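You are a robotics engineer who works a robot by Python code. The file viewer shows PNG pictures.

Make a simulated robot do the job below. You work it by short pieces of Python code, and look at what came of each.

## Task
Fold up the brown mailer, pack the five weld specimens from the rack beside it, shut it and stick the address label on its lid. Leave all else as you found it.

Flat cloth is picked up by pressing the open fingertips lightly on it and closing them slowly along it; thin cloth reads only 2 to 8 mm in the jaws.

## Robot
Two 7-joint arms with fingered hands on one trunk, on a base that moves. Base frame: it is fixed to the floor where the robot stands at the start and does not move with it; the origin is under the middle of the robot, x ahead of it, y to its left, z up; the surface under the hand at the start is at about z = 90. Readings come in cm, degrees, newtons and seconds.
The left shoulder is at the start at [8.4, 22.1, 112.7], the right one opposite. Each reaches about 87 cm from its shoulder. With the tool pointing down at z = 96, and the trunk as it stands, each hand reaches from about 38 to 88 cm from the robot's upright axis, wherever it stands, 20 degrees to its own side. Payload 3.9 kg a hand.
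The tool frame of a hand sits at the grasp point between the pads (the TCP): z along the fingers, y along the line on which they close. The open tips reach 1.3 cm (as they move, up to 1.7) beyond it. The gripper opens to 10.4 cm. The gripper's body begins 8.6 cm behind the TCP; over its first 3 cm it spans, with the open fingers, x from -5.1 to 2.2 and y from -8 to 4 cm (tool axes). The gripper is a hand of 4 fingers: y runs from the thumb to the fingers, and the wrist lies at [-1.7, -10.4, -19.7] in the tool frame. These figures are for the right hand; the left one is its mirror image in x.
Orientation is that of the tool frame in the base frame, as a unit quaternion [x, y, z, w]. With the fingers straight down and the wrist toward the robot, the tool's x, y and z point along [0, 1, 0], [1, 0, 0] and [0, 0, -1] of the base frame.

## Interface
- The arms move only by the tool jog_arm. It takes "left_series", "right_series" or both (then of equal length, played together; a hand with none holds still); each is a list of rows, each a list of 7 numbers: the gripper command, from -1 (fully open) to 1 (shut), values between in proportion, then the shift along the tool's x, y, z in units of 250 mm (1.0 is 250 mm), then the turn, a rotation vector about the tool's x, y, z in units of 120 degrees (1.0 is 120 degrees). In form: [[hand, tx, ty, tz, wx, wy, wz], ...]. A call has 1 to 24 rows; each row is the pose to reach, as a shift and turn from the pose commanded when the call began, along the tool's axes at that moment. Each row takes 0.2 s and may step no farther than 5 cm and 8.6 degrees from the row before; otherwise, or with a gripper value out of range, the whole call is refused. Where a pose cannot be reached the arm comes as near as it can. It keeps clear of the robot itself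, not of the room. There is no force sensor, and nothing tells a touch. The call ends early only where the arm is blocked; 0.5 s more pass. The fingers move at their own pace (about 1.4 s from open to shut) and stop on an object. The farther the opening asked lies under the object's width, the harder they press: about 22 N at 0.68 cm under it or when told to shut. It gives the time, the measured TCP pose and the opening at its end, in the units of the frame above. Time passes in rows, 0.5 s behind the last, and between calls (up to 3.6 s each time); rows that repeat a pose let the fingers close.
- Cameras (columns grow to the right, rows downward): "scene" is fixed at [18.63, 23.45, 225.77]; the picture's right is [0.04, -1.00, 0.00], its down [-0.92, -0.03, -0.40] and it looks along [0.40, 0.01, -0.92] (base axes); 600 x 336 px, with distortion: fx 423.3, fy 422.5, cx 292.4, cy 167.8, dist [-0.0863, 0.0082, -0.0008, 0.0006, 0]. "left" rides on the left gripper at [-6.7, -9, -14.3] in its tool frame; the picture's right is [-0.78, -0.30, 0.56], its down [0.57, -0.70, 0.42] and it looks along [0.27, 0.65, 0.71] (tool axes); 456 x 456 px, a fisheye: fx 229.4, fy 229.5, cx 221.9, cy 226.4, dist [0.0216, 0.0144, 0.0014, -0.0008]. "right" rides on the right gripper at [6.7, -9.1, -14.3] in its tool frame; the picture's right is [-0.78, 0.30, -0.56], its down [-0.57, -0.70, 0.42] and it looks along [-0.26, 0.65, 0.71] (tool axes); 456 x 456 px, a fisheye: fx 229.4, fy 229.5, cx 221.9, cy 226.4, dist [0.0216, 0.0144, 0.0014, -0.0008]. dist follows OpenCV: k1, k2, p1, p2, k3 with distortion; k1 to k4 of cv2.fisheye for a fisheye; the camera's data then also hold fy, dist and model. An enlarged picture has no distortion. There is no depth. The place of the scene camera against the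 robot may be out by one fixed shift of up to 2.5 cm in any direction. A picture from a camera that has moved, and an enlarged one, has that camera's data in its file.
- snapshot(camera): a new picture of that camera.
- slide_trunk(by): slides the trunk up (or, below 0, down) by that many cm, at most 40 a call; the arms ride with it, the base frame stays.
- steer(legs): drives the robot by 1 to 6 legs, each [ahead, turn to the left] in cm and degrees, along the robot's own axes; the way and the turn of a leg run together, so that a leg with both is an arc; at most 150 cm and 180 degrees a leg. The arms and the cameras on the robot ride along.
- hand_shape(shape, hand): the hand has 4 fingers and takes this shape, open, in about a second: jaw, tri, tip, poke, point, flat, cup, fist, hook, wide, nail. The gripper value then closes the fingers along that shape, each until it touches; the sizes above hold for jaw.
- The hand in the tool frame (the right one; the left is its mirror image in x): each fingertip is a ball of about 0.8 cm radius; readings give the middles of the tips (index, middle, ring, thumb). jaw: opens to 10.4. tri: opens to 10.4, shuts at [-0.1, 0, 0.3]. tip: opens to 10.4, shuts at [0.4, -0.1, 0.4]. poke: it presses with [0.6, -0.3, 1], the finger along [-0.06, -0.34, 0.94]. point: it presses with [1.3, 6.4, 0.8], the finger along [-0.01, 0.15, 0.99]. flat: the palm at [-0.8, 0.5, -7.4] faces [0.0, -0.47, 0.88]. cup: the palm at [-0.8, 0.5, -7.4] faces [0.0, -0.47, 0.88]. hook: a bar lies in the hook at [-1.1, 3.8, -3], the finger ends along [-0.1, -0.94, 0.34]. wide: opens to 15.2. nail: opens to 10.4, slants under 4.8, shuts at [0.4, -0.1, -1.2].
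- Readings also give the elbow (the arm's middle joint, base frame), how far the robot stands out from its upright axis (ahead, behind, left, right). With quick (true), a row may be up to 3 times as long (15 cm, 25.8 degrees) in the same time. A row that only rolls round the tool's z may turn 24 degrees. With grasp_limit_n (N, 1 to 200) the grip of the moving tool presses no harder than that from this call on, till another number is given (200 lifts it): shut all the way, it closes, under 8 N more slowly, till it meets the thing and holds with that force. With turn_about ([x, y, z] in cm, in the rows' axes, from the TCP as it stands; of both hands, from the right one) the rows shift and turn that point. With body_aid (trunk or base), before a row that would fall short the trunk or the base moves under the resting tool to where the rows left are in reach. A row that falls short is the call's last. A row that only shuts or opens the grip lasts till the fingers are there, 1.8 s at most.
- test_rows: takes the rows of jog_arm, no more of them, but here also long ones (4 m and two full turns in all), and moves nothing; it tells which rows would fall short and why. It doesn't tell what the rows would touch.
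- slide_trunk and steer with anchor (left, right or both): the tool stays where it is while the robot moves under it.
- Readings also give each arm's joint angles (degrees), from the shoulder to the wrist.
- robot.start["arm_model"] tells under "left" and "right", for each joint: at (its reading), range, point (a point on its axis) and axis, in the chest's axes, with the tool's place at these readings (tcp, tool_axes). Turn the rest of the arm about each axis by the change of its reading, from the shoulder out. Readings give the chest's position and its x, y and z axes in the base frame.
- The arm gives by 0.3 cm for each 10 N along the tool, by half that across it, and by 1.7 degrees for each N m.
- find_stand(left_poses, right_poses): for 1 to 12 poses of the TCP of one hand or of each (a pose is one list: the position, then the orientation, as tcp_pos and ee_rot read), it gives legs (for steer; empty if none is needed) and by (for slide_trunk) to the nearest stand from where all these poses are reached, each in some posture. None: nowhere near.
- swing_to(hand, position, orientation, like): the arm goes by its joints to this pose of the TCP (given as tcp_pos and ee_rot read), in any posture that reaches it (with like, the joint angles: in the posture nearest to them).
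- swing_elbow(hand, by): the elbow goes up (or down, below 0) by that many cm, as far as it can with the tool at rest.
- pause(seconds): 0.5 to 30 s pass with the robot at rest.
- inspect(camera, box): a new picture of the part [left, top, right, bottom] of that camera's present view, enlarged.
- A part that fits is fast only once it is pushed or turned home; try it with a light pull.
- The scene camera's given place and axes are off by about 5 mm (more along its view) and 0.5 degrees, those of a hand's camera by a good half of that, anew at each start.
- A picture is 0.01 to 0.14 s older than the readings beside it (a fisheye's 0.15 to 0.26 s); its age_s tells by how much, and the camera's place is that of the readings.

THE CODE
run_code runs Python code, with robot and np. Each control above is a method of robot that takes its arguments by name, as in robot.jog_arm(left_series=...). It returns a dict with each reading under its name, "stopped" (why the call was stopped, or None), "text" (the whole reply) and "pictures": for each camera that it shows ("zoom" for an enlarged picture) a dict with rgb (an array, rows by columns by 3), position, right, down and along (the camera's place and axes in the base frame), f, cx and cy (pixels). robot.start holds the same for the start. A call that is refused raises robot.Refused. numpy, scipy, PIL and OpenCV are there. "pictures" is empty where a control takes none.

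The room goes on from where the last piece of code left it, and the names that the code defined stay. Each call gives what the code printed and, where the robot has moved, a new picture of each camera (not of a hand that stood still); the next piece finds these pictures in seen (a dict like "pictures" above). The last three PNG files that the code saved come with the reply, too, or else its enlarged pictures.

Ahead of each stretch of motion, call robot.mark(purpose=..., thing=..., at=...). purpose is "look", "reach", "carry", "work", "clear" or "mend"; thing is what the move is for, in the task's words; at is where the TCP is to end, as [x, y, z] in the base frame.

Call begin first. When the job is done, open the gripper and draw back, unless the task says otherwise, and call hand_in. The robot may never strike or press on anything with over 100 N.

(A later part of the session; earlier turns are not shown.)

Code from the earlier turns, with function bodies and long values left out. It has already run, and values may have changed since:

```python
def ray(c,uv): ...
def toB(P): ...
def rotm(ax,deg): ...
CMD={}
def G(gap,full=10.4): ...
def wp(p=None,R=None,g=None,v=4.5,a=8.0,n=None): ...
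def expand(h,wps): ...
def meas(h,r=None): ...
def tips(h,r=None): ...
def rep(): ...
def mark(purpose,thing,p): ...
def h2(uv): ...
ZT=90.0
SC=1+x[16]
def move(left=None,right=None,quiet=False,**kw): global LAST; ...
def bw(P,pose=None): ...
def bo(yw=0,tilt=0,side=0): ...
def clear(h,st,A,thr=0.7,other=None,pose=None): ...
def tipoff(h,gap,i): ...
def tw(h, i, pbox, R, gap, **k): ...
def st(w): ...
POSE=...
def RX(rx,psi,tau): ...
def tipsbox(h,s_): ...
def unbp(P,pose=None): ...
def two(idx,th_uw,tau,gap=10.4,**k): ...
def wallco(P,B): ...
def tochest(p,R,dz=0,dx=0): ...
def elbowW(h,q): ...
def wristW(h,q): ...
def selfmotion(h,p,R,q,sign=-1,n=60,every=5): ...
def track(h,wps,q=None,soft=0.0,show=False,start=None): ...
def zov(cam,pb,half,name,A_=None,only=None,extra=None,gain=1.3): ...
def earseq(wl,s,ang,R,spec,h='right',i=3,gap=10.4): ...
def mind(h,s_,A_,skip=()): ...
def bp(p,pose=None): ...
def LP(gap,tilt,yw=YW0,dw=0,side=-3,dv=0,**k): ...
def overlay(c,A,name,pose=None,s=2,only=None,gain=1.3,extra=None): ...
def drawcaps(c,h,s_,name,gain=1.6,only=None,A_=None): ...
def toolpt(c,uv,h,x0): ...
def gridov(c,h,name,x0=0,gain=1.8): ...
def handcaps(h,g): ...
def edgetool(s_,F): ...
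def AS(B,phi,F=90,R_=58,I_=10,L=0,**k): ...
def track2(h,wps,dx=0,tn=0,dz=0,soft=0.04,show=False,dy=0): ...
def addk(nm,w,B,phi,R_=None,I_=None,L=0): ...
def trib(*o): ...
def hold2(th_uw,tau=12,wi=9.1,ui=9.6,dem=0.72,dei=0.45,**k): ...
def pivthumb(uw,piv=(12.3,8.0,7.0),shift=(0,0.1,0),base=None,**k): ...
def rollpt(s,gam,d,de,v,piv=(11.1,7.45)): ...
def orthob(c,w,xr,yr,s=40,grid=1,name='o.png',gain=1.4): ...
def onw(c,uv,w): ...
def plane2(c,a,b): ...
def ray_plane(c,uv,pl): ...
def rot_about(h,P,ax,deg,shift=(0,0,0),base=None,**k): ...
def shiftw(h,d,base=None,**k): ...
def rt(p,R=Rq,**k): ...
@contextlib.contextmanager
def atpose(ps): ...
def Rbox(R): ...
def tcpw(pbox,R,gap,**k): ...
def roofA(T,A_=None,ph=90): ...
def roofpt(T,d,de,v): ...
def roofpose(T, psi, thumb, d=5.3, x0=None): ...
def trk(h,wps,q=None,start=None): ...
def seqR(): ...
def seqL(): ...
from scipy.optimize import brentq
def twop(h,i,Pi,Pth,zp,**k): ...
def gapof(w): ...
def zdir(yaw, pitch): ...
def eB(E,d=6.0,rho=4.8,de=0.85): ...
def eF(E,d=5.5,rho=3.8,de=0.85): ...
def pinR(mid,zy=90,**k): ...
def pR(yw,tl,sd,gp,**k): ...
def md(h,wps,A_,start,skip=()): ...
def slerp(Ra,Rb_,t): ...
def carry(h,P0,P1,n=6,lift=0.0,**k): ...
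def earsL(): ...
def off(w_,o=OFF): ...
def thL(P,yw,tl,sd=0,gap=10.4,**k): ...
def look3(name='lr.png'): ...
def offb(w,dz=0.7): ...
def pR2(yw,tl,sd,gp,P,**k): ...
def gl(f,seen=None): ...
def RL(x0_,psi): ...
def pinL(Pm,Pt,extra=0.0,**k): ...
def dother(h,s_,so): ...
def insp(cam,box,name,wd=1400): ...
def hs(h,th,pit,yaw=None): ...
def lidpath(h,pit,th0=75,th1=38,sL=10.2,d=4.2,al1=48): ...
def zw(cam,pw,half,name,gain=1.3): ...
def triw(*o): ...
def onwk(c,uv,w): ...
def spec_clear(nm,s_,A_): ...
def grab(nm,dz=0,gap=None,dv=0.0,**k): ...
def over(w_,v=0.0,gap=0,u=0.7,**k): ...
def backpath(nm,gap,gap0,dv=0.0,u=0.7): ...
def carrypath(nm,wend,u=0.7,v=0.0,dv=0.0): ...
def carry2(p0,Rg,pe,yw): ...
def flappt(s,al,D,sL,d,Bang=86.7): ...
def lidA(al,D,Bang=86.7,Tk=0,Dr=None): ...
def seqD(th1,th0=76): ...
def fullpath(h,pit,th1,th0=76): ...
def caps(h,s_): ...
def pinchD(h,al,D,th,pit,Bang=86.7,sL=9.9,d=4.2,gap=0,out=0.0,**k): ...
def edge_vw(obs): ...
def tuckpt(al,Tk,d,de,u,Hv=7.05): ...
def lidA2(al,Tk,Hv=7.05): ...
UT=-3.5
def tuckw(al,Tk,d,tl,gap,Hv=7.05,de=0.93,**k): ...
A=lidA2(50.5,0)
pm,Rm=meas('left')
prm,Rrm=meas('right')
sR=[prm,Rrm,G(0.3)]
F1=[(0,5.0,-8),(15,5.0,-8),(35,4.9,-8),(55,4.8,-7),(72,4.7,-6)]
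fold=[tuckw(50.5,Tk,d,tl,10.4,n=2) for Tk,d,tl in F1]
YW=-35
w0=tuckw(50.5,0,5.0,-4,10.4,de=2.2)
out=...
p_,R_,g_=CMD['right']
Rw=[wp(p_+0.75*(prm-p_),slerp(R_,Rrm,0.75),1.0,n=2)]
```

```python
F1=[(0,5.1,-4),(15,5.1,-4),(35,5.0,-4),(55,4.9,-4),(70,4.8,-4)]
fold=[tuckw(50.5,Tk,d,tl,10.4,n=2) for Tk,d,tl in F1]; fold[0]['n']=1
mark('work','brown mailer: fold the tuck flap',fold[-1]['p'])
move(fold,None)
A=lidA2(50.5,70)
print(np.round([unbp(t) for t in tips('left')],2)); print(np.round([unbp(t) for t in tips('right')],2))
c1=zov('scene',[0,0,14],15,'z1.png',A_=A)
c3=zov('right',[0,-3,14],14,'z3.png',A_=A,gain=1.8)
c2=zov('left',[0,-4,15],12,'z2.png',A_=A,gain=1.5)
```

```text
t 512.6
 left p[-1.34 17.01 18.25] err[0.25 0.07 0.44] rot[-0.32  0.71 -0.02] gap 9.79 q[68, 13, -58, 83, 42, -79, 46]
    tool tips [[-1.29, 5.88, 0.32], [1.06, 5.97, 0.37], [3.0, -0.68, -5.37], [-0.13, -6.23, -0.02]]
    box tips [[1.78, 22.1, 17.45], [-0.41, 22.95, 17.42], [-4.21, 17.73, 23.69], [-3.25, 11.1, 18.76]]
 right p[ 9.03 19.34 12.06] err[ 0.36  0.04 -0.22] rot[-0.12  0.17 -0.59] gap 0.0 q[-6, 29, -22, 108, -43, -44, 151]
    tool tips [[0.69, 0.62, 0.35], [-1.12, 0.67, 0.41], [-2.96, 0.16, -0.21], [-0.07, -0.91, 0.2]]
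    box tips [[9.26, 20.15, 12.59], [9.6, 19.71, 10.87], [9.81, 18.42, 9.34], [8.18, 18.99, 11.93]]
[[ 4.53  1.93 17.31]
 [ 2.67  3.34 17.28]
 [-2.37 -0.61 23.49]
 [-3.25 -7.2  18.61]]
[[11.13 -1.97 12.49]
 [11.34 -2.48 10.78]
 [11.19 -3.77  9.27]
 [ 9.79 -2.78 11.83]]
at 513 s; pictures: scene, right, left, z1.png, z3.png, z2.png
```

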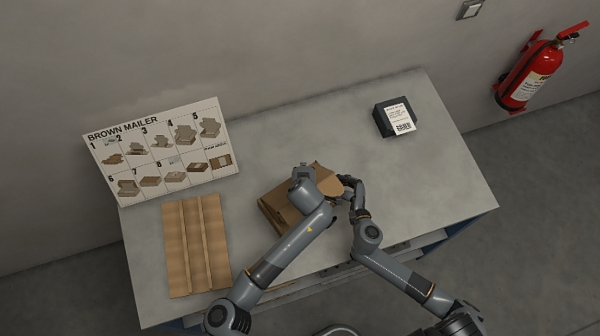

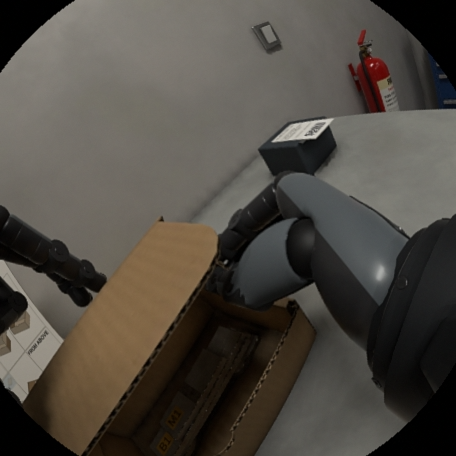

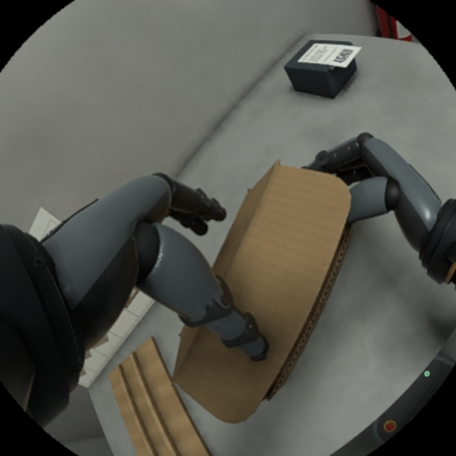

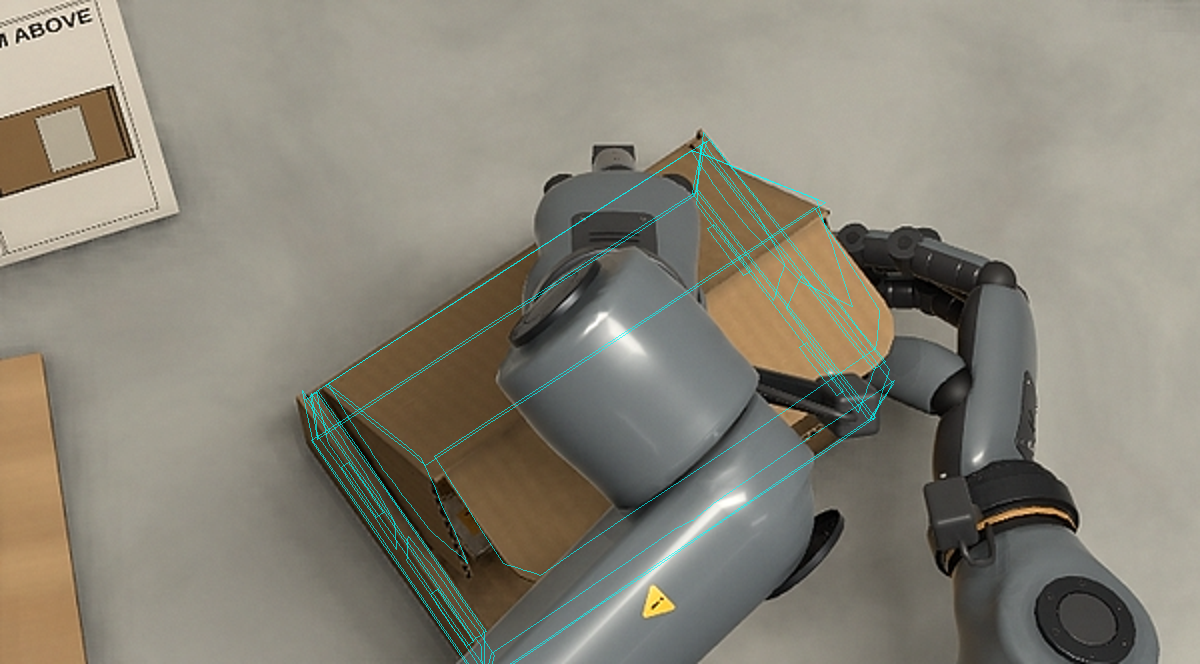

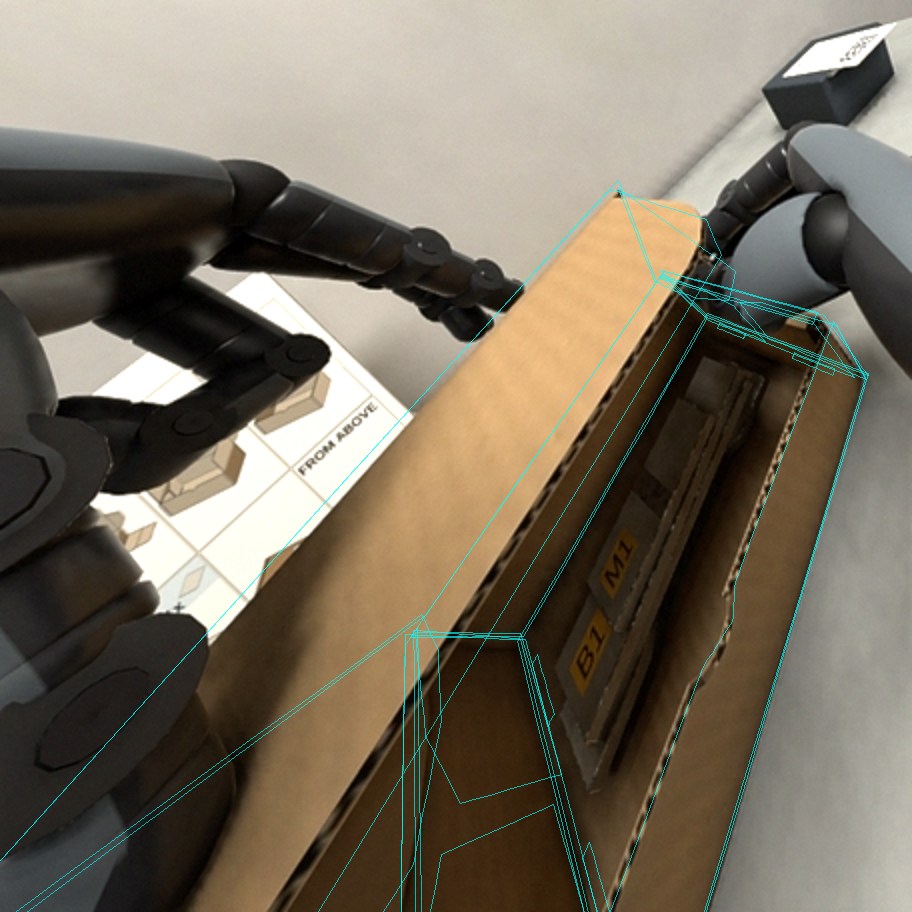

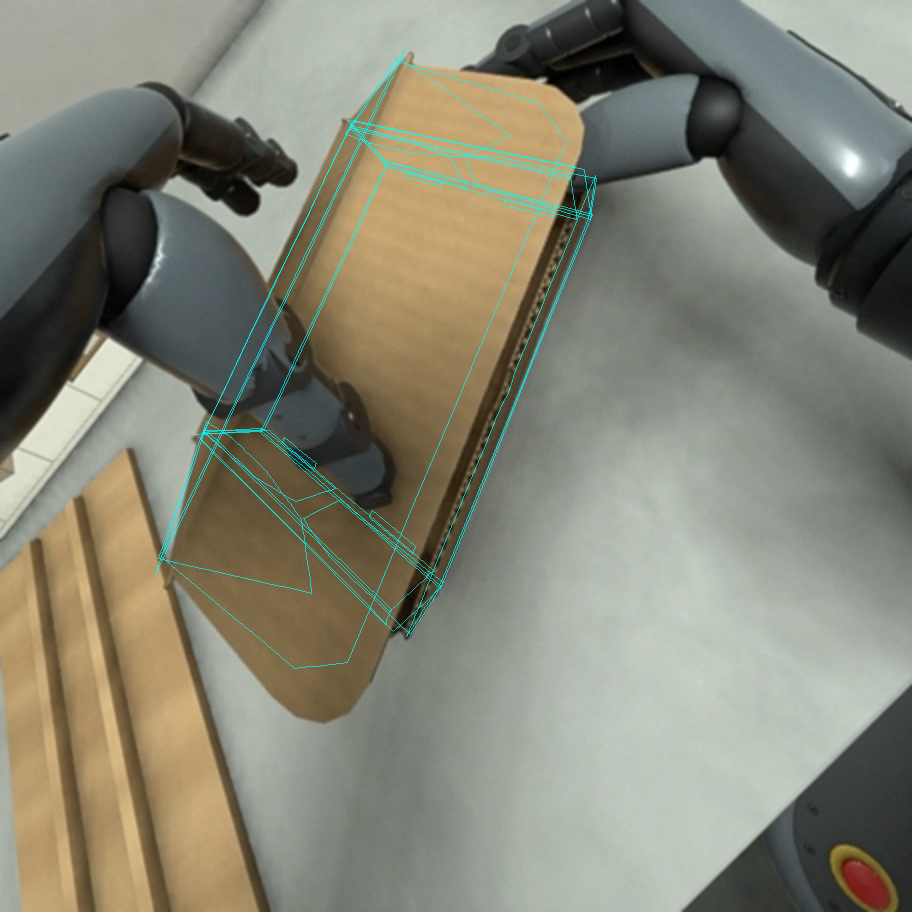

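```python
def lidstate(C,Tp,Hv=7.05):
    al=np.degrees(np.arctan2(C[1]-7.6,Hv-C[0])); ph=np.degrees(np.arctan2(Tp[1]-C[1],C[0]-Tp[0]))
    print('alpha',round(al,1),'len',round(np.hypot(C[1]-7.6,Hv-C[0]),2),'T',round(al-ph,1),'flap',round(np.hypot(Tp[1]-C[1],C[0]-Tp[0]),2)); return al,al-ph
TL=trib((c1,(433,479)),(c2,(167,587))); TR=trib((c1,(829,211)),(c2,(412,53)),(c3,(619,190))); print(TL,TR)
tp=edge_vw([(c1,(545,577)),(c1,(880,358)),(c2,(565,200)),(c2,(375,675)),(c3,(660,315)),(c3,(300,880))]); print(tp)
al,Tk=lidstate((TL[0][1:]+TR[0][1:])/2,tp[0])
```

```text
(array([-10.69,  -2.61,  18.25]), [0.05, 0.05]) (array([10.46, -2.33, 18.26]), [0.12, 0.12, 0.24])
(array([-9.04, 17.49]), array([ 0.32,  0.07, -0.12, -0.26,  0.04, -0.06]))
alpha 48.2 len 14.29 T 54.9 flap 6.61
at 513 s; pictures: none, as the robot has not moved
```

```python
def tuckw(al,Tk,d,tl,gap,Hv=7.05,de=0.93,cz=0.0,**k): return tw('left',3,tuckpt(al,Tk,d,de,UT,Hv)-[0.2,0,cz],bo(YW,tl),gap,**k)
wl=tuckw(47.5,71,4.6,-4,10.4,cz=0.6,n=2)
print(np.round(tipsbox('left',st(wl))[3],2))
A_=lidA2(47.5,71)
prm,Rrm=meas('right'); Rz=rotm([0,0,1],POSE[2])
Rend=bo(35,48)
Rw=[wp(CMD['right'][0],CMD['right'][1],1.0,n=2),wp(prm+Rz@[0.25,0,-0.2],Rrm,G(2.4),n=2),wp(prm+Rz@[1.6,-4.0,-0.5],Rrm,G(2.6),n=2),wp(prm+Rz@[4.5,-8,0],slerp(Rrm,Rend,0.1),G(3),n=2),wp(bp([21,-9,15]),Rend,G(4))]
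for s_ in expand('right',Rw): print(np.round(unbp(s_[0]),1),mind('right',s_,A_),dother('right',s_,st(wl)))
print(track2('right',Rw,show=True))
```

```text
[-3.7  -7.27 16.64]
[10.4 -2.6 12.2] (-0.69, 'idxT/Dr') (5.56, 'cam/cam')
[10.4 -2.6 12.2] (-0.69, 'idxT/Dr') (5.56, 'cam/cam')
[10.7 -2.7 12. ] (-0.05, 'thP/T') (5.75, 'cam/cam')
[11.  -2.7 11.8] (0.17, 'thP/T') (5.94, 'cam/cam')
[11.6 -4.7 11.6] (0.23, 'thT/Dr') (7.58, 'cam/cam')
[12.3 -6.6 11.5] (0.9, 'thT/Dr') (9, '')
[13.7 -8.6 11.7] (3.05, 'thT/Dr') (9, '')
[ 15.2 -10.6  12. ] (4.5, 'thT/F') (9, '')
[ 15.7 -10.5  12.2] (4.71, 'thT/F') (9, '')
[ 16.1 -10.3  12.5] (4.99, 'thT/F') (9, '')
[ 16.6 -10.2  12.7] (5.33, 'thT/F') (9, '')
[ 17.1 -10.1  13. ] (5.74, 'thT/F') (9, '')
[17.6 -9.9 13.2] (6.22, 'thT/F') (9, '')
[18.1 -9.8 13.5] (6.77, 'thT/F') (9, '')
[18.6 -9.7 13.7] (7.37, 'thT/F') (9, '')
[19.1 -9.5 14. ] (7.51, 'idxT/T') (9, '')
[19.5 -9.4 14.2] (7.65, 'idxT/T') (9, '')
[20.  -9.3 14.5] (7.8, 'idxT/T') (9, '')
[20.5 -9.1 14.7] (7.97, 'idxT/T') (9, '')
[21. -9. 15.] (8.15, 'idxT/T') (9, '')
[ -8  19 -18 108 -43 -40 141] 0.0
[ -8  18 -17 108 -44 -40 139] 0.0
[ -8  17 -16 108 -44 -39 138] 0.0
[ -9  16 -15 108 -44 -38 138] 0.0
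[-13  15 -14 111 -44 -36 137] 0.0
[-17  15 -13 113 -44 -35 136] 0.0
[-21  18 -10 115 -44 -28 135] 0.0
[-25  19  -7 116 -45 -21 133] 0.0
[-25  20  -4 114 -47 -13 131] 0.0
[-25  21  -1 112 -48  -6 128] 0.0
[-24  21   2 109 -50   2 125] 0.0
[-22  22   4 106 -50   9 121] 0.0
[-21  24   7 104 -50  16 117] 0.0
[-19  26   8 101 -50  23 113] 0.0
[-17  28  10  98 -50  29 109] 0.0
[-15  31  11  95 -50  35 105] 0.0
[-13  33  11  92 -50  40 101] 0.0
[-11  36  11  89 -50  45  97] 0.0
[ -8  39  11  86 -50  51  93] 0.0
[ -6  42  11  83 -51  55  89] 0.0
[30, 31, 33, 34, 34, 33, 31, 29, 28, 30, 32, 35, 38, 40, 43, 46, 49, 52, 55, 58, 60]
at 513 s; pictures: none, as the robot has not moved
```

```python
Lw=[tuckw(47.5,68,4.6,-4,10.4,cz=0.6,n=2),tuckw(47.5,68,4.6,-4,10.4,cz=0.6,n=4),tuckw(46,79,4.5,1,10.4,cz=0.55,n=3),tuckw(43,89,4.3,6,10.4,cz=0.45,de=0.8,n=3),tuckw(39,96,4.1,10,10.4,cz=0.35,de=0.7,n=3)]
for w,(al,Tk) in zip(Lw[2:],[(46,79),(43,89),(39,96)]): print(np.round(tipsbox('left',st(w)),1).tolist(),clear('left',st(w),lidA2(al,Tk),1.0))
print(track2('left',Lw))
mark('work','brown mailer: fold the tuck flap past square',Lw[-1]['p'])
move(Lw,Rw)
A=lidA2(39,96)
print(np.round([unbp(t) for t in tips('left')],2))
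c1=zov('scene',[0,0,11],15,'z1.png',A_=A)
c3=zov('right',[4,-4,10],12,'z3.png',A_=A,gain=1.8)
c2=zov('left',[0,-5,11],12,'z2.png',A_=A,gain=1.5)
```

```text
[[4.1, 1.8, 15.6], [2.2, 3.1, 15.6], [0.3, 4.5, 16.0], [-3.7, -7.2, 15.7]] thT/T:-0.2 idxT/L:1.0
[[4.1, 2.0, 15.4], [2.2, 3.3, 15.4], [0.2, 4.6, 15.8], [-3.7, -7.0, 14.4]] thT/T:-0.2
[[4.0, 2.0, 15.0], [2.2, 3.3, 15.0], [0.2, 4.6, 15.4], [-3.7, -7.0, 13.3]] thT/T:-0.2 thI/T:1.0
[37, 38, 38, 38, 38, 38, 38, 39, 40, 41, 41, 42, 42, 43, 43, 43]
t 518.0
 left p[-1.59 16.51 14.9 ] err[ 0.23 -0.26  0.4 ] rot[-0.05  0.16  0.26] gap 9.94 q[57, 18, -63, 93, 22, -67, 55]
    tool tips [[-1.29, 5.88, 0.32], [1.06, 5.97, 0.37], [3.0, -0.68, -5.37], [0.16, -6.76, -0.29]]
    box tips [[1.52, 21.63, 15.59], [-0.67, 22.48, 15.56], [-4.93, 15.97, 20.08], [-3.91, 10.22, 14.02]]
 right p[20.75 16.13 15.07] err[-0.01  0.07 -0.05] rot[-0.08  0.09 -0.03] gap 3.95 q[-3, 36, 17, 81, -61, 61, 93]
    tool tips [[0.88, 2.83, 0.45], [-1.1, 2.74, 0.41], [-3.14, 2.82, -0.04], [0.02, -2.81, 0.23]]
    box tips [[18.47, 16.86, 16.87], [19.79, 18.33, 16.83], [21.3, 19.74, 17.19], [22.06, 15.03, 12.83]]
[[ 4.16  1.55 15.47]
 [ 2.3   2.96 15.44]
 [-3.53 -2.1  19.92]
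 [-4.12 -7.86 13.91]]
at 518 s; pictures: scene, right, left, z1.png, z3.png, z2.png
```

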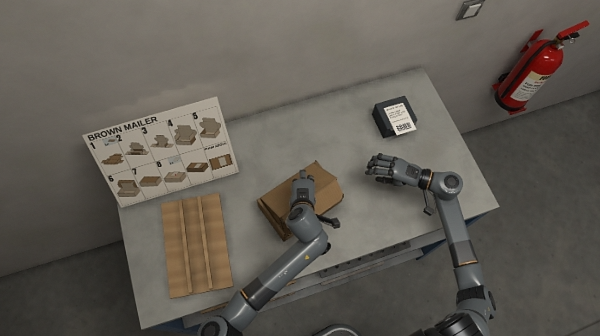

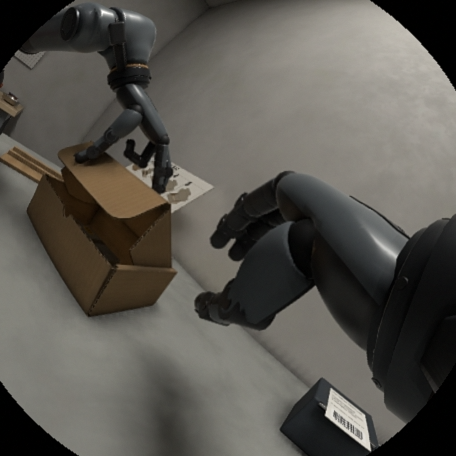

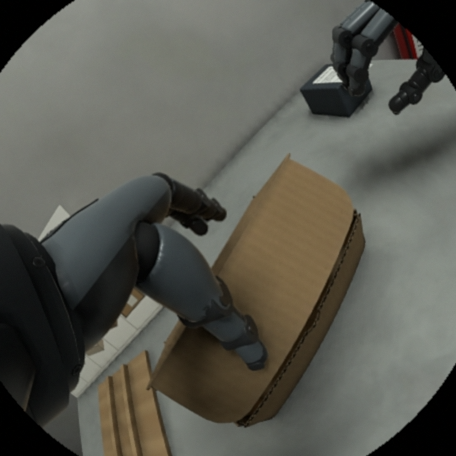

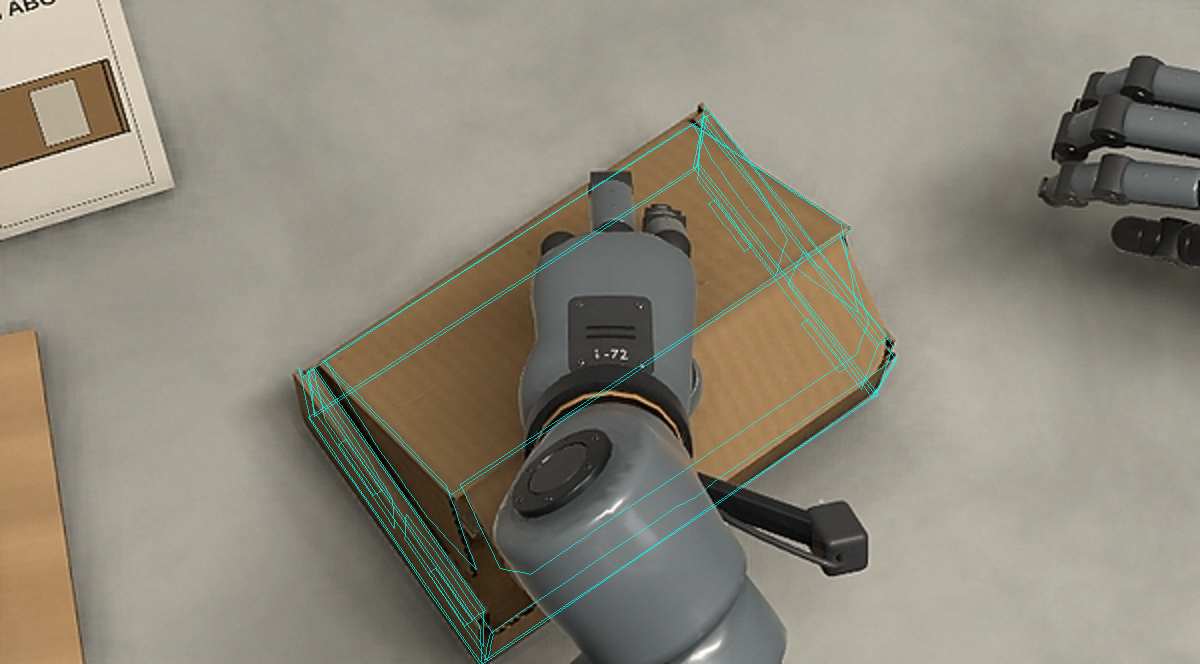

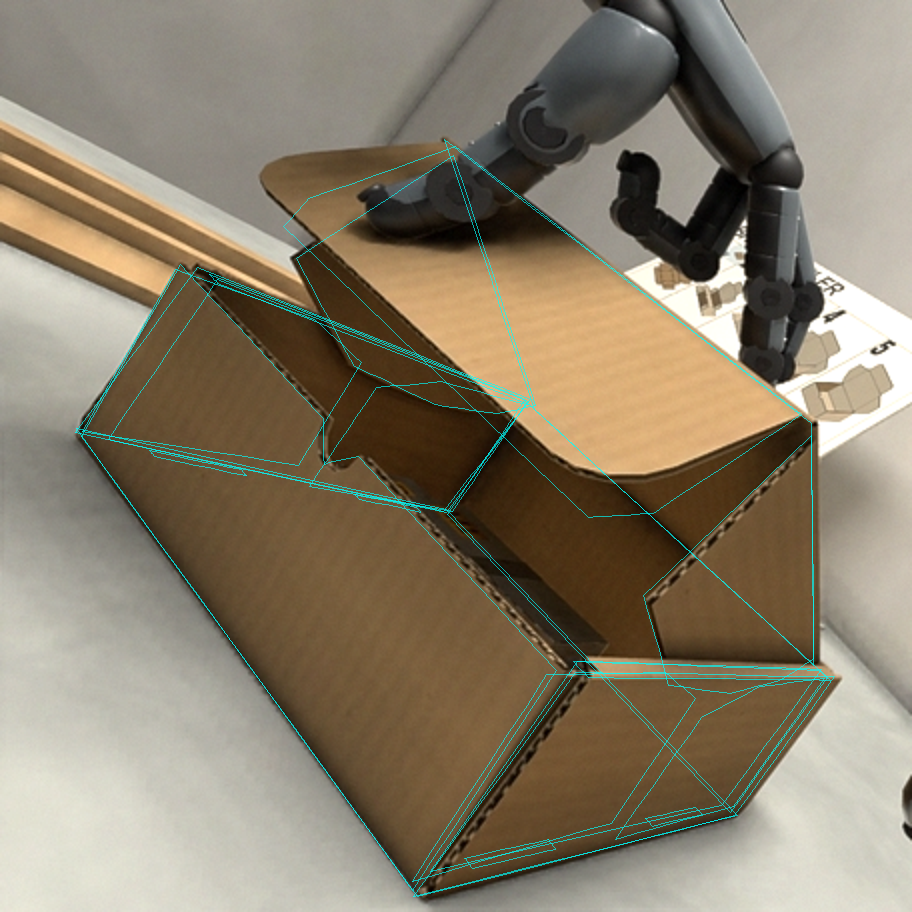

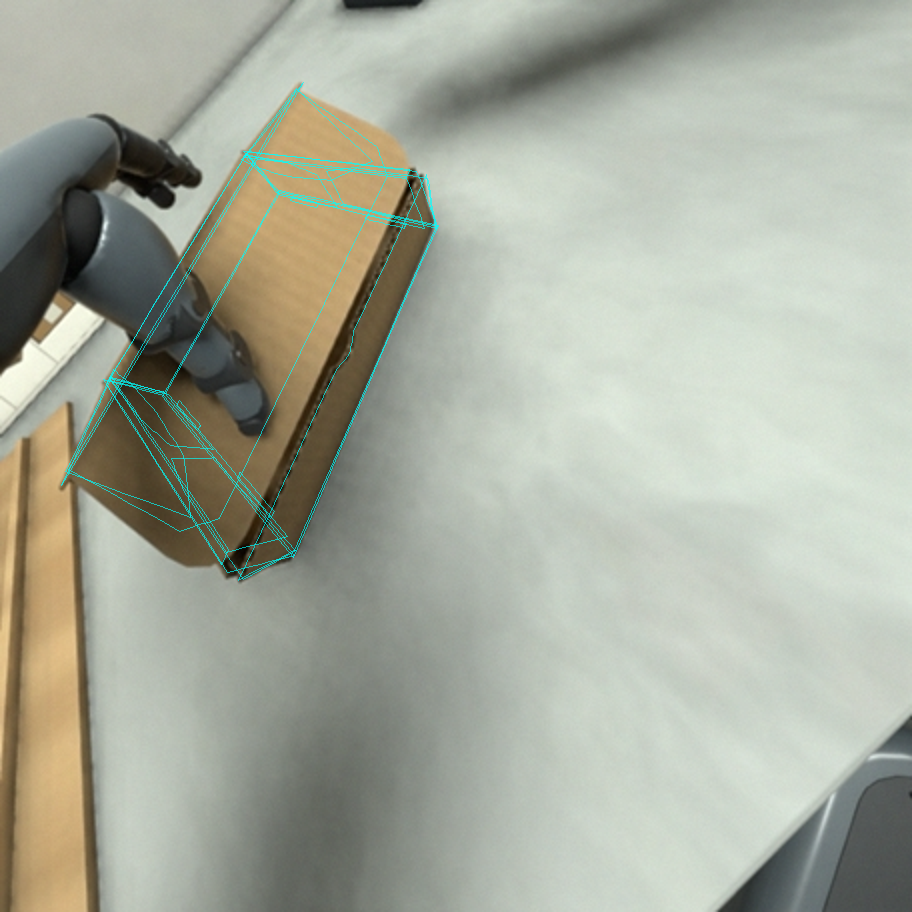

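```python
rep()
print(POSE, SC, A)
zr=zov('right',[0,-5,10],13,'r.png',only=['NO'])
zl=zov('left',[0,-5,10],13,'l.png',only=['NO'])
zs=zov('scene',[0,0,8],22,'s.png',only=['NO'])
```

```text
t 518.0
 left p[-1.59 16.51 14.9 ] err[ 0.23 -0.26  0.4 ] rot[-0.05  0.16  0.26] gap 9.94 q[57, 18, -63, 93, 22, -67, 55]
    tool tips [[-1.29, 5.88, 0.32], [1.06, 5.97, 0.37], [3.0, -0.68, -5.37], [0.16, -6.76, -0.29]]
    box tips [[1.52, 21.63, 15.59], [-0.67, 22.48, 15.56], [-4.93, 15.97, 20.08], [-3.91, 10.22, 14.02]]
 right p[20.75 16.13 15.07] err[-0.01  0.07 -0.05] rot[-0.08  0.09 -0.03] gap 3.95 q[-3, 36, 17, 81, -61, 61, 93]
    tool tips [[0.88, 2.83, 0.45], [-1.1, 2.74, 0.41], [-3.14, 2.82, -0.04], [0.02, -2.81, 0.23]]
    box tips [[18.47, 16.86, 16.87], [19.79, 18.33, 16.83], [21.3, 19.74, 17.19], [22.06, 15.03, 12.83]]
[np.float64(-2.0836212125531466), np.float64(18.97805826306836), np.float64(15.915725793033536)] 1.0082202469627504 {'B': np.float64(92.33925307417215), 'L': np.float64(48.66074692582785), 'F': 85, 'Rr': 90, 'Ir': 90, 'Or': 90.6, 'EBr': 90, 'EFr': 90, 'Dr': 89, 'EFl': 90, 'EBl': 90, 'Ol': 90, 'Rl': 90, 'Il': 90, 'Dl': 89, 'T': 96}
at 518 s; pictures: r.png, l.png, s.png
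```

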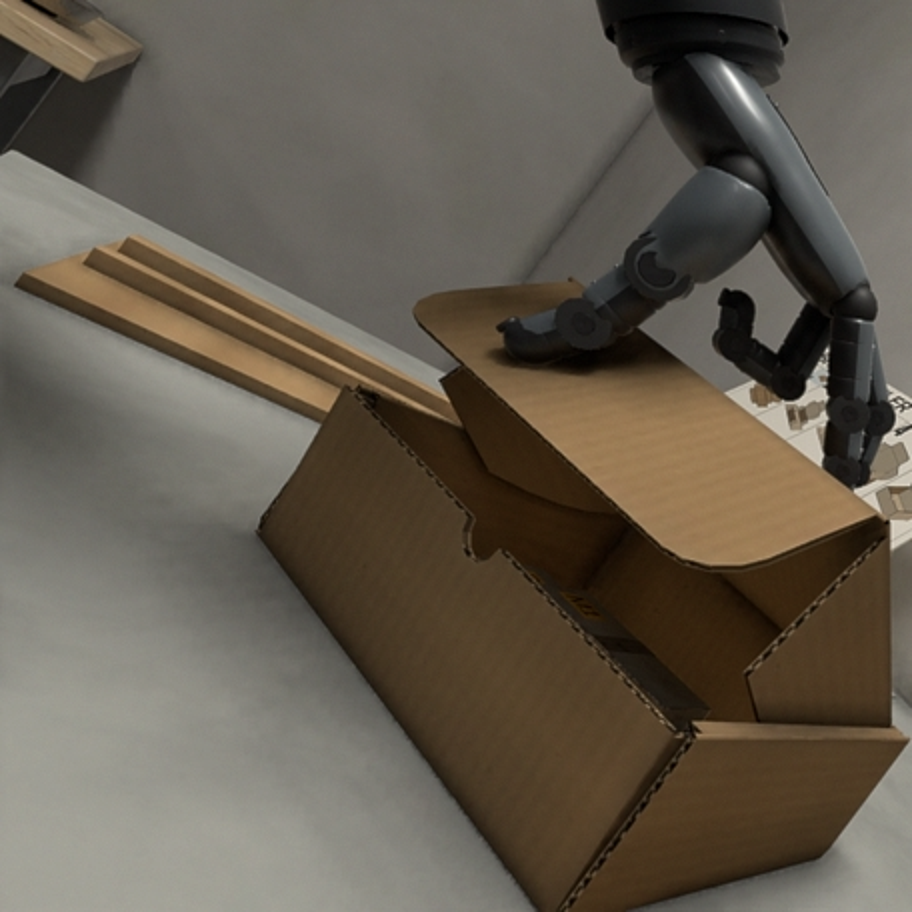

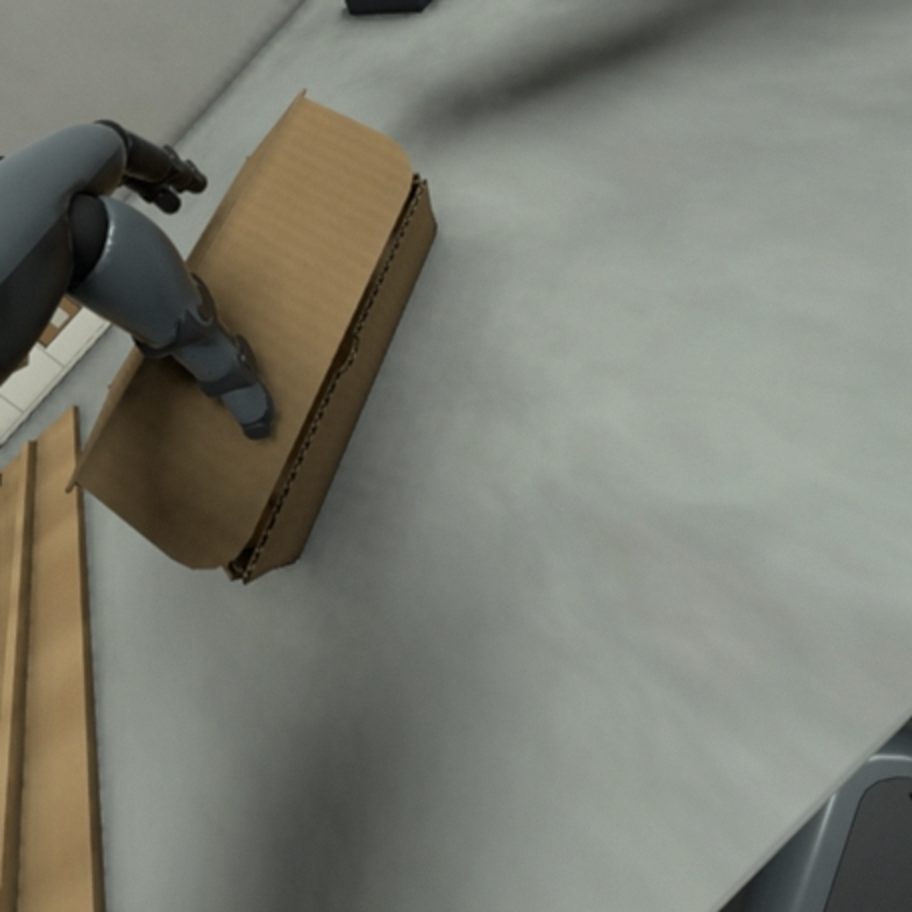

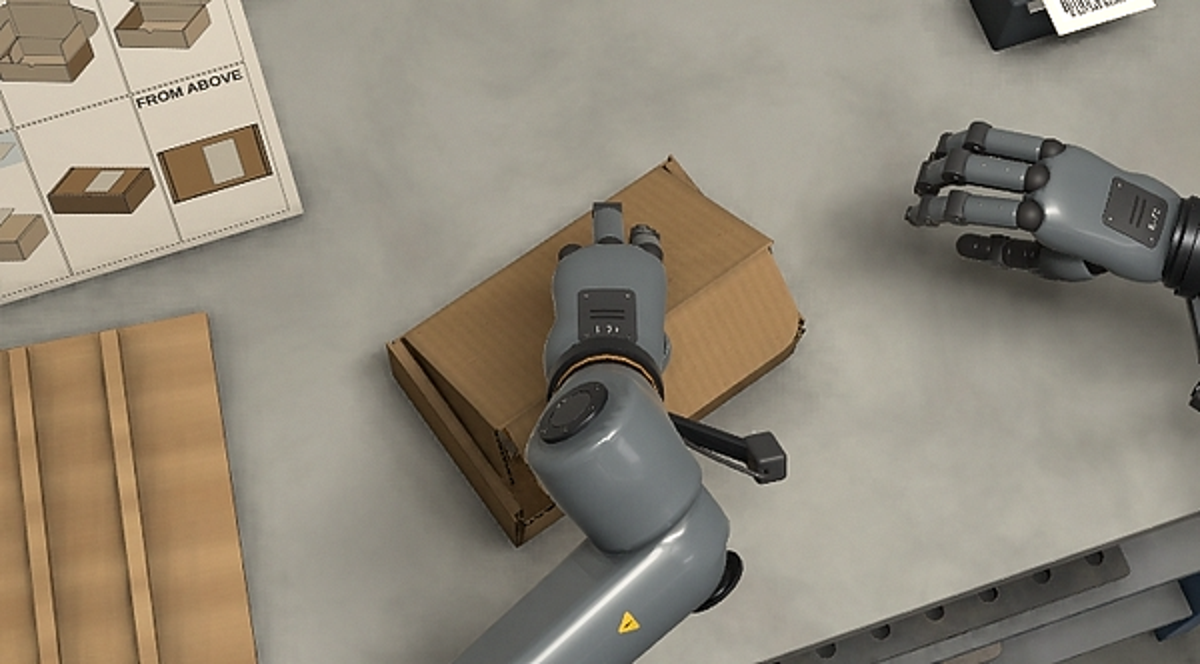

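```python
print('creaseR',trib((zr,(882,519)),(zl,(307,97))))
print('creaseR scene',trib((zr,(882,519)),(zs,(769,248))))
print('creaseL',trib((zr,(573,282)),(zl,(77,482))))
tipe=edge_vw([(zr,(470,372)),(zr,(660,545)),(zl,(408,200)),(zl,(255,525))]);print('tip',tipe)
print('front top R corner',trib((zr,(683,735)),(zl,(425,182))))
print('front top L corner',trib((zr,(347,386)),(zl,(245,582))))
print('front bottom L',trib((zr,(258,532)),(zl,(297,563))), onw(zr,(258,532),0))
print('front bottom R',onw(zl,(436,232),0))
print('back bottom R',onw(zr,(820,857),0))
print(tipsbox('left',CMD['left']), unbp(tips('left')))
```

```text
creaseR (array([10.36, -3.97, 16.25]), [0.17, 0.17])
creaseR scene (array([10.29, -3.97, 16.32]), [0.17, 0.17])
creaseL (array([-10.21,  -4.17,  16.32]), [0.02, 0.02])
tip (array([-9.16, 11.88]), array([-0.06,  0.06,  0.01, -0.01]))
front top R corner (array([11.53, -7.57,  7.36]), [0.2, 0.2])
front top L corner (array([-11.4 ,  -8.02,   7.48]), [0.02, 0.02])
front bottom L (array([-12.05,  -7.27,  -0.15]), [0.11, 0.11]) [-11.72  -7.32   0.  ]
front bottom R [11.65 -7.09  0.  ]
back bottom R [11.66  7.7   0.  ]
[[ 4.03  2.   15.03]
 [ 2.16  3.31 15.01]
 [ 0.17  4.62 15.42]
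 [-3.7  -6.96 13.25]] [[ 4.16  1.55 15.47]
 [ 2.3   2.96 15.44]
 [-3.53 -2.1  19.92]
 [-4.12 -7.86 13.91]]
at 518 s; pictures: none, as the robot has not moved
```

```python
POSE=[POSE[0],POSE[1],POSE[2]+0.8]
print('creaseR',trib((zr,(882,519)),(zl,(307,97))),'L',trib((zr,(573,282)),(zl,(77,482))))
print('dust corner', trib((zr,(748,672)),(zr,(748,672))) if False else '')
def onu(c,uv,u):
    d=ray(c,h2(uv)); P0=bw([u,0,0]); e=bw([u+1,0,0])-P0; t=((P0-c['position'])@e)/(d@e); P=c['position']+t*d
    return np.round(unbp(toB(P)-[0,0,ZT]),2)
print('dust front corner',onu(zr,(748,672),10.4),'dust edge at wall',onu(zr,(757,720),10.4),'crease end',onu(zr,(886,521),10.6))
LL=14.3; HV=7.15
def lidpt(al,df,de,u,Hv=None):
    Hv=HV if Hv is None else Hv
    a=np.radians(al); C=np.array([Hv-LL*np.cos(a),7.55+LL*np.sin(a)])
    q=C+df*np.array([np.cos(a),-np.sin(a)])+de*np.array([np.sin(a),np.cos(a)]); return np.array([u,q[0],q[1]])
def flappt(al,Tk,d,de,u,Hv=None):
    C=lidpt(al,0,0,u,Hv)[1:]; ph=np.radians(al-Tk)
    q=C+d*np.array([-np.cos(ph),np.sin(ph)])+de*np.array([np.sin(ph),np.cos(ph)]); return np.array([u,q[0],q[1]])
def pinchw(al,Tk,dt,df,du,ut=-3.0,det=0.9,def_=0.9,Hv=None,off=(0,0,0),**k):
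    h='left'
    Pt=flappt(al,Tk,dt,det,ut,Hv)+off; Pf=lidpt(al,df,def_,ut+du,Hv)+off
    D=(Pf-Pt)*SC; L=np.linalg.norm(D)
    mid=lambda g:(tipoff(h,g,0)+tipoff(h,g,1))/2
    f=lambda g:np.linalg.norm(mid(g)-tipoff(h,g,3))-L
    gap=10.4 if f(10.4)<=0 else brentq(f,0,10.4)
    a=mid(gap)-tipoff(h,gap,3); a/=np.linalg.norm(a); b=D/L
    n=np.array([0,np.sin(np.radians(al)),np.cos(np.radians(al))])
    def fr(a,z):
        z=np.array(z,float); z=z-a*(a@z); z/=np.linalg.norm(z); return np.c_[a,z,np.cross(a,z)]
    R=rotm([0,0,1],POSE[2])@fr(b,-n)@fr(a,[0,0,1]).T
    return tw(h,3,Pt,R,gap,**k)
print('now thumb',unbp(tips('left'))[3], flappt(38,79,4.4,0.8,-4))
for du in [0,1.2,2.4,3.6]:
    ws=[pinchw(34,86,4.2,3.5,max(du,1.8),det=0.2),pinchw(29,104,4.0,3.5,du,det=0.2),pinchw(19,98,3.7,3.5,du,det=0.2)]
    print(du,[gapof(w) for w in ws],track2('left',ws))
    for w,(al,Tk) in zip(ws,[(34,86),(29,104),(19,98)]):
        Rb=rotm([0,0,1],-POSE[2])@w['R']
        print('   z',np.round(Rb[:,2],2),'y',np.round(Rb[:,1],2),clear('left',st(w),lidA2(al,Tk),0.8))
for n,a,b,r in caps('left',CMD['left']): print(n,np.round(unbp(a),1),np.round(unbp(b),1),r)
```

```text
creaseR (array([10.3 , -4.11, 16.25]), [0.17, 0.17]) L (array([-10.27,  -4.03,  16.32]), [0.02, 0.02])
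dust corner 
dust front corner [10.4  -5.15  9.35] dust edge at wall [10.4  -2.81  7.33] crease end [10.6  -4.11 16.42]
now thumb [-4.23 -7.8  13.91] [-4.   -7.96 14.07]
0 [5.16, 3.99, 4.03] [41, 42, 43, 43, 40, 37, 32, 27, 27]
   z [ 0.32  0.23 -0.92] y [0.27 0.91 0.32] thT/T:-0.8 idxT/L:-0.0 midT/L:0.0 thI/T:0.5 thM/T:0.6 ringM/L:0.7 ringT/T:0.8 ringT/L:0.8
   z [-0.    0.54 -0.84] y [0.02 0.84 0.54] thT/T:-0.8 idxT/L:-0.0 midT/L:-0.0 ringM/T:0.5 ringM/L:0.5 ringT/T:0.6 ringT/L:0.6 thI/T:0.7
   z [ 0.    0.61 -0.79] y [0.02 0.79 0.61] thT/T:-0.8 idxT/L:-0.1 midT/L:-0.1 thT/F:0.1 thI/T:0.8
1.2 [5.16, 4.12, 4.16] [41, 42, 43, 43, 43, 43, 41]
   z [ 0.32  0.23 -0.92] y [0.27 0.91 0.32] thT/T:-0.8 idxT/L:-0.0 midT/L:0.0 thI/T:0.5 thM/T:0.6 ringM/L:0.7 ringT/T:0.8 ringT/L:0.8
   z [ 0.35  0.45 -0.82] y [0.22 0.82 0.54] thT/T:-0.8 idxT/L:-0.0 midT/L:-0.0 ringT/T:0.3 ringT/L:0.3 ringM/L:0.4 ringM/T:0.5 thI/T:0.5 thM/T:0.6
   z [ 0.29  0.54 -0.79] y [0.22 0.77 0.6 ] thT/T:-0.8 idxT/L:-0.1 midT/L:-0.1 thT/F:0.1 thI/T:0.6 ringM/L:0.7 thM/T:0.7 ringT/T:0.7 ringT/L:0.7
2.4 [5.34, 4.49, 4.53] [41, 43, 44, 42, 42, 44, 45, 44]
   z [ 0.39  0.17 -0.91] y [0.35 0.88 0.31] thT/T:-0.8 idxT/L:0.0 midT/L:0.0 thI/T:0.4 thM/T:0.5
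   z [ 0.54  0.25 -0.8 ] y [0.4  0.77 0.5 ] thT/T:-0.9 idxT/L:-0.0 midT/L:-0.0 thI/T:0.1 thM/T:0.2 ringT/L:0.5 ringT/T:0.6 ringM/L:0.6
   z [ 0.46  0.37 -0.8 ] y [0.4  0.72 0.57] thT/T:-0.8 idxT/L:-0.1 midT/L:-0.1 thT/F:0.1 thI/T:0.2 thM/T:0.3
3.6 [5.85, 5.06, 5.1] [41, 44, 45, 42, 43, 45, 45, 45]
   z [ 0.47  0.04 -0.88] y [0.48 0.83 0.29] thT/T:-0.9 midT/L:0.0 idxT/L:0.0 thI/T:0.1 thM/T:0.2
   z [ 0.59  0.07 -0.8 ] y [0.54 0.71 0.46] thT/T:-0.9 thI/T:-0.3 thM/T:-0.2 idxT/L:-0.0 midT/L:-0.0 thP/L:0.5 thP/T:0.5 thK/T:0.5 thK/L:0.6
   z [ 0.53  0.21 -0.82] y [0.54 0.66 0.52] thT/T:-0.9 thI/T:-0.1 idxT/L:-0.1 midT/L:-0.1 thM/T:-0.0 thT/F:0.1
idxP [ 1.3 -1.8 22.2] [ 3.1  0.7 18.9] 1.0
idxM [ 3.1  0.7 18.9] [ 3.8  1.6 16.7] 0.92
idxT [ 3.8  1.6 16.7] [ 4.1  1.9 15. ] 0.82
palm [ 1.3 -1.8 22.2] [-2.6 -6.4 24.4] 1.35
midP [-0.3 -0.2 22. ] [ 1.7  2.5 19.1] 1.0
midM [ 1.7  2.5 19.1] [ 2.1  3.2 16.7] 0.92
midT [ 2.1  3.2 16.7] [ 2.2  3.3 15. ] 0.82
palm [-0.3 -0.2 22. ] [-4.  -5.4 24.4] 1.35
palm [-2.3  0.8 22.2] [-5.5 -4.4 24.4] 1.35
thT [-3.9 -7.1 15.2] [-3.8 -6.9 13.3] 0.84
thI [-3.9 -7.1 15.2] [-3.9 -7.1 15.2] 1.0
thM [-3.7 -6.9 18.6] [-3.9 -7.1 15.2] 0.9
thK [-3.7 -6.9 18.6] [-3.6 -6.9 18.6] 1.2
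thP [-2.2 -5.2 23.4] [-3.5 -6.7 19.3] 1.3
flange [-6.7 -8.1 27. ] [-7.3 -8.9 28. ] 3.6
wrist [ -9.1 -11.4  30.9] [ -9.7 -12.2  31.8] 5.0
cam [ -1.8 -15.9  27.3] [ -2.6 -18.7  29.4] 1.8
camarm [ -2.1 -15.6  27.4] [ -4.5 -11.3  27.3] 1.0
ringP [-2.3  0.8 22.2] [-1.5  1.7 18.9] 1.0
ringM [-1.5  1.7 18.9] [-2.8 -0.3 18.4] 0.92
ringT [-2.8 -0.3 18.4] [-3.7 -1.7 19.7] 0.82
at 518 s; pictures: none, as the robot has not moved
```

```python
w1=pinchw(35,89,4.3,3.0,1.8,ut=-3.8,det=0.0,off=(0,0.1,-0.2),n=8)
print(gapof(w1),tipsbox('left',st(w1)),track2('left',[w1]))
for s_ in expand('left',[w1]): print(np.round(tipsbox('left',s_)[[0,3]],2).tolist())
mark('work','tuck flap of the mailer',w1['p'])
move(left=[w1])
print(np.round(unbp(tips('left')),2))
zr=zov('right',[0,-5,10],13,'r.png',only=['NO'])
zl=zov('left',[0,-5,10],13,'l.png',only=['NO'])
```

```text
4.75 [[-1.14 -1.92 14.86]
 [-2.86 -1.06 14.27]
 [-4.85 -0.28 14.03]
 [-3.8  -6.99 12.07]] [41, 42, 43, 44, 44, 43, 42, 41, 41]
[[3.36, 1.51, 15.12], [-3.75, -6.96, 12.99]]
[[2.68, 1.06, 15.17], [-3.71, -7.0, 12.76]]
[[2.01, 0.59, 15.2], [-3.68, -7.03, 12.57]]
[[1.34, 0.11, 15.19], [-3.67, -7.04, 12.41]]
[[0.7, -0.38, 15.15], [-3.67, -7.04, 12.28]]
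[[0.06, -0.88, 15.08], [-3.69, -7.04, 12.18]]
[[-0.55, -1.4, 14.99], [-3.73, -7.02, 12.11]]
[[-1.14, -1.92, 14.86], [-3.8, -6.99, 12.07]]
t 520.1
 left p[-3.44 13.59 14.13] err[ 0.28 -0.31  0.4 ] rot[ 0.47  0.46 -0.06] gap 7.46 q[37, 23, -62, 104, -9, -56, 78]
    tool tips [[-0.96, 4.03, 0.34], [1.12, 4.44, 0.4], [3.0, -0.68, -5.93], [-0.21, -4.06, 0.38]]
    box tips [[-2.29, 17.21, 15.82], [-4.23, 17.95, 15.38], [-8.19, 11.12, 18.12], [-3.25, 10.04, 12.12]]
 right p[20.7  16.11 15.11] err[-0.06  0.05 -0.01] rot[-0.08  0.09 -0.03] gap 3.95 q[-3, 36, 17, 81, -61, 61, 93]
    tool tips [[0.88, 2.83, 0.45], [-1.1, 2.74, 0.41], [-3.14, 2.82, -0.04], [0.02, -2.81, 0.23]]
    box tips [[18.42, 16.83, 16.91], [19.74, 18.31, 16.87], [21.25, 19.72, 17.23], [22.01, 15.01, 12.87]]
[[-0.7  -1.62 15.7 ]
 [-2.33 -0.37 15.25]
 [-8.04 -5.72 17.97]
 [-3.66 -8.16 12.03]]
at 521 s; pictures: scene, left, r.png, l.png
```

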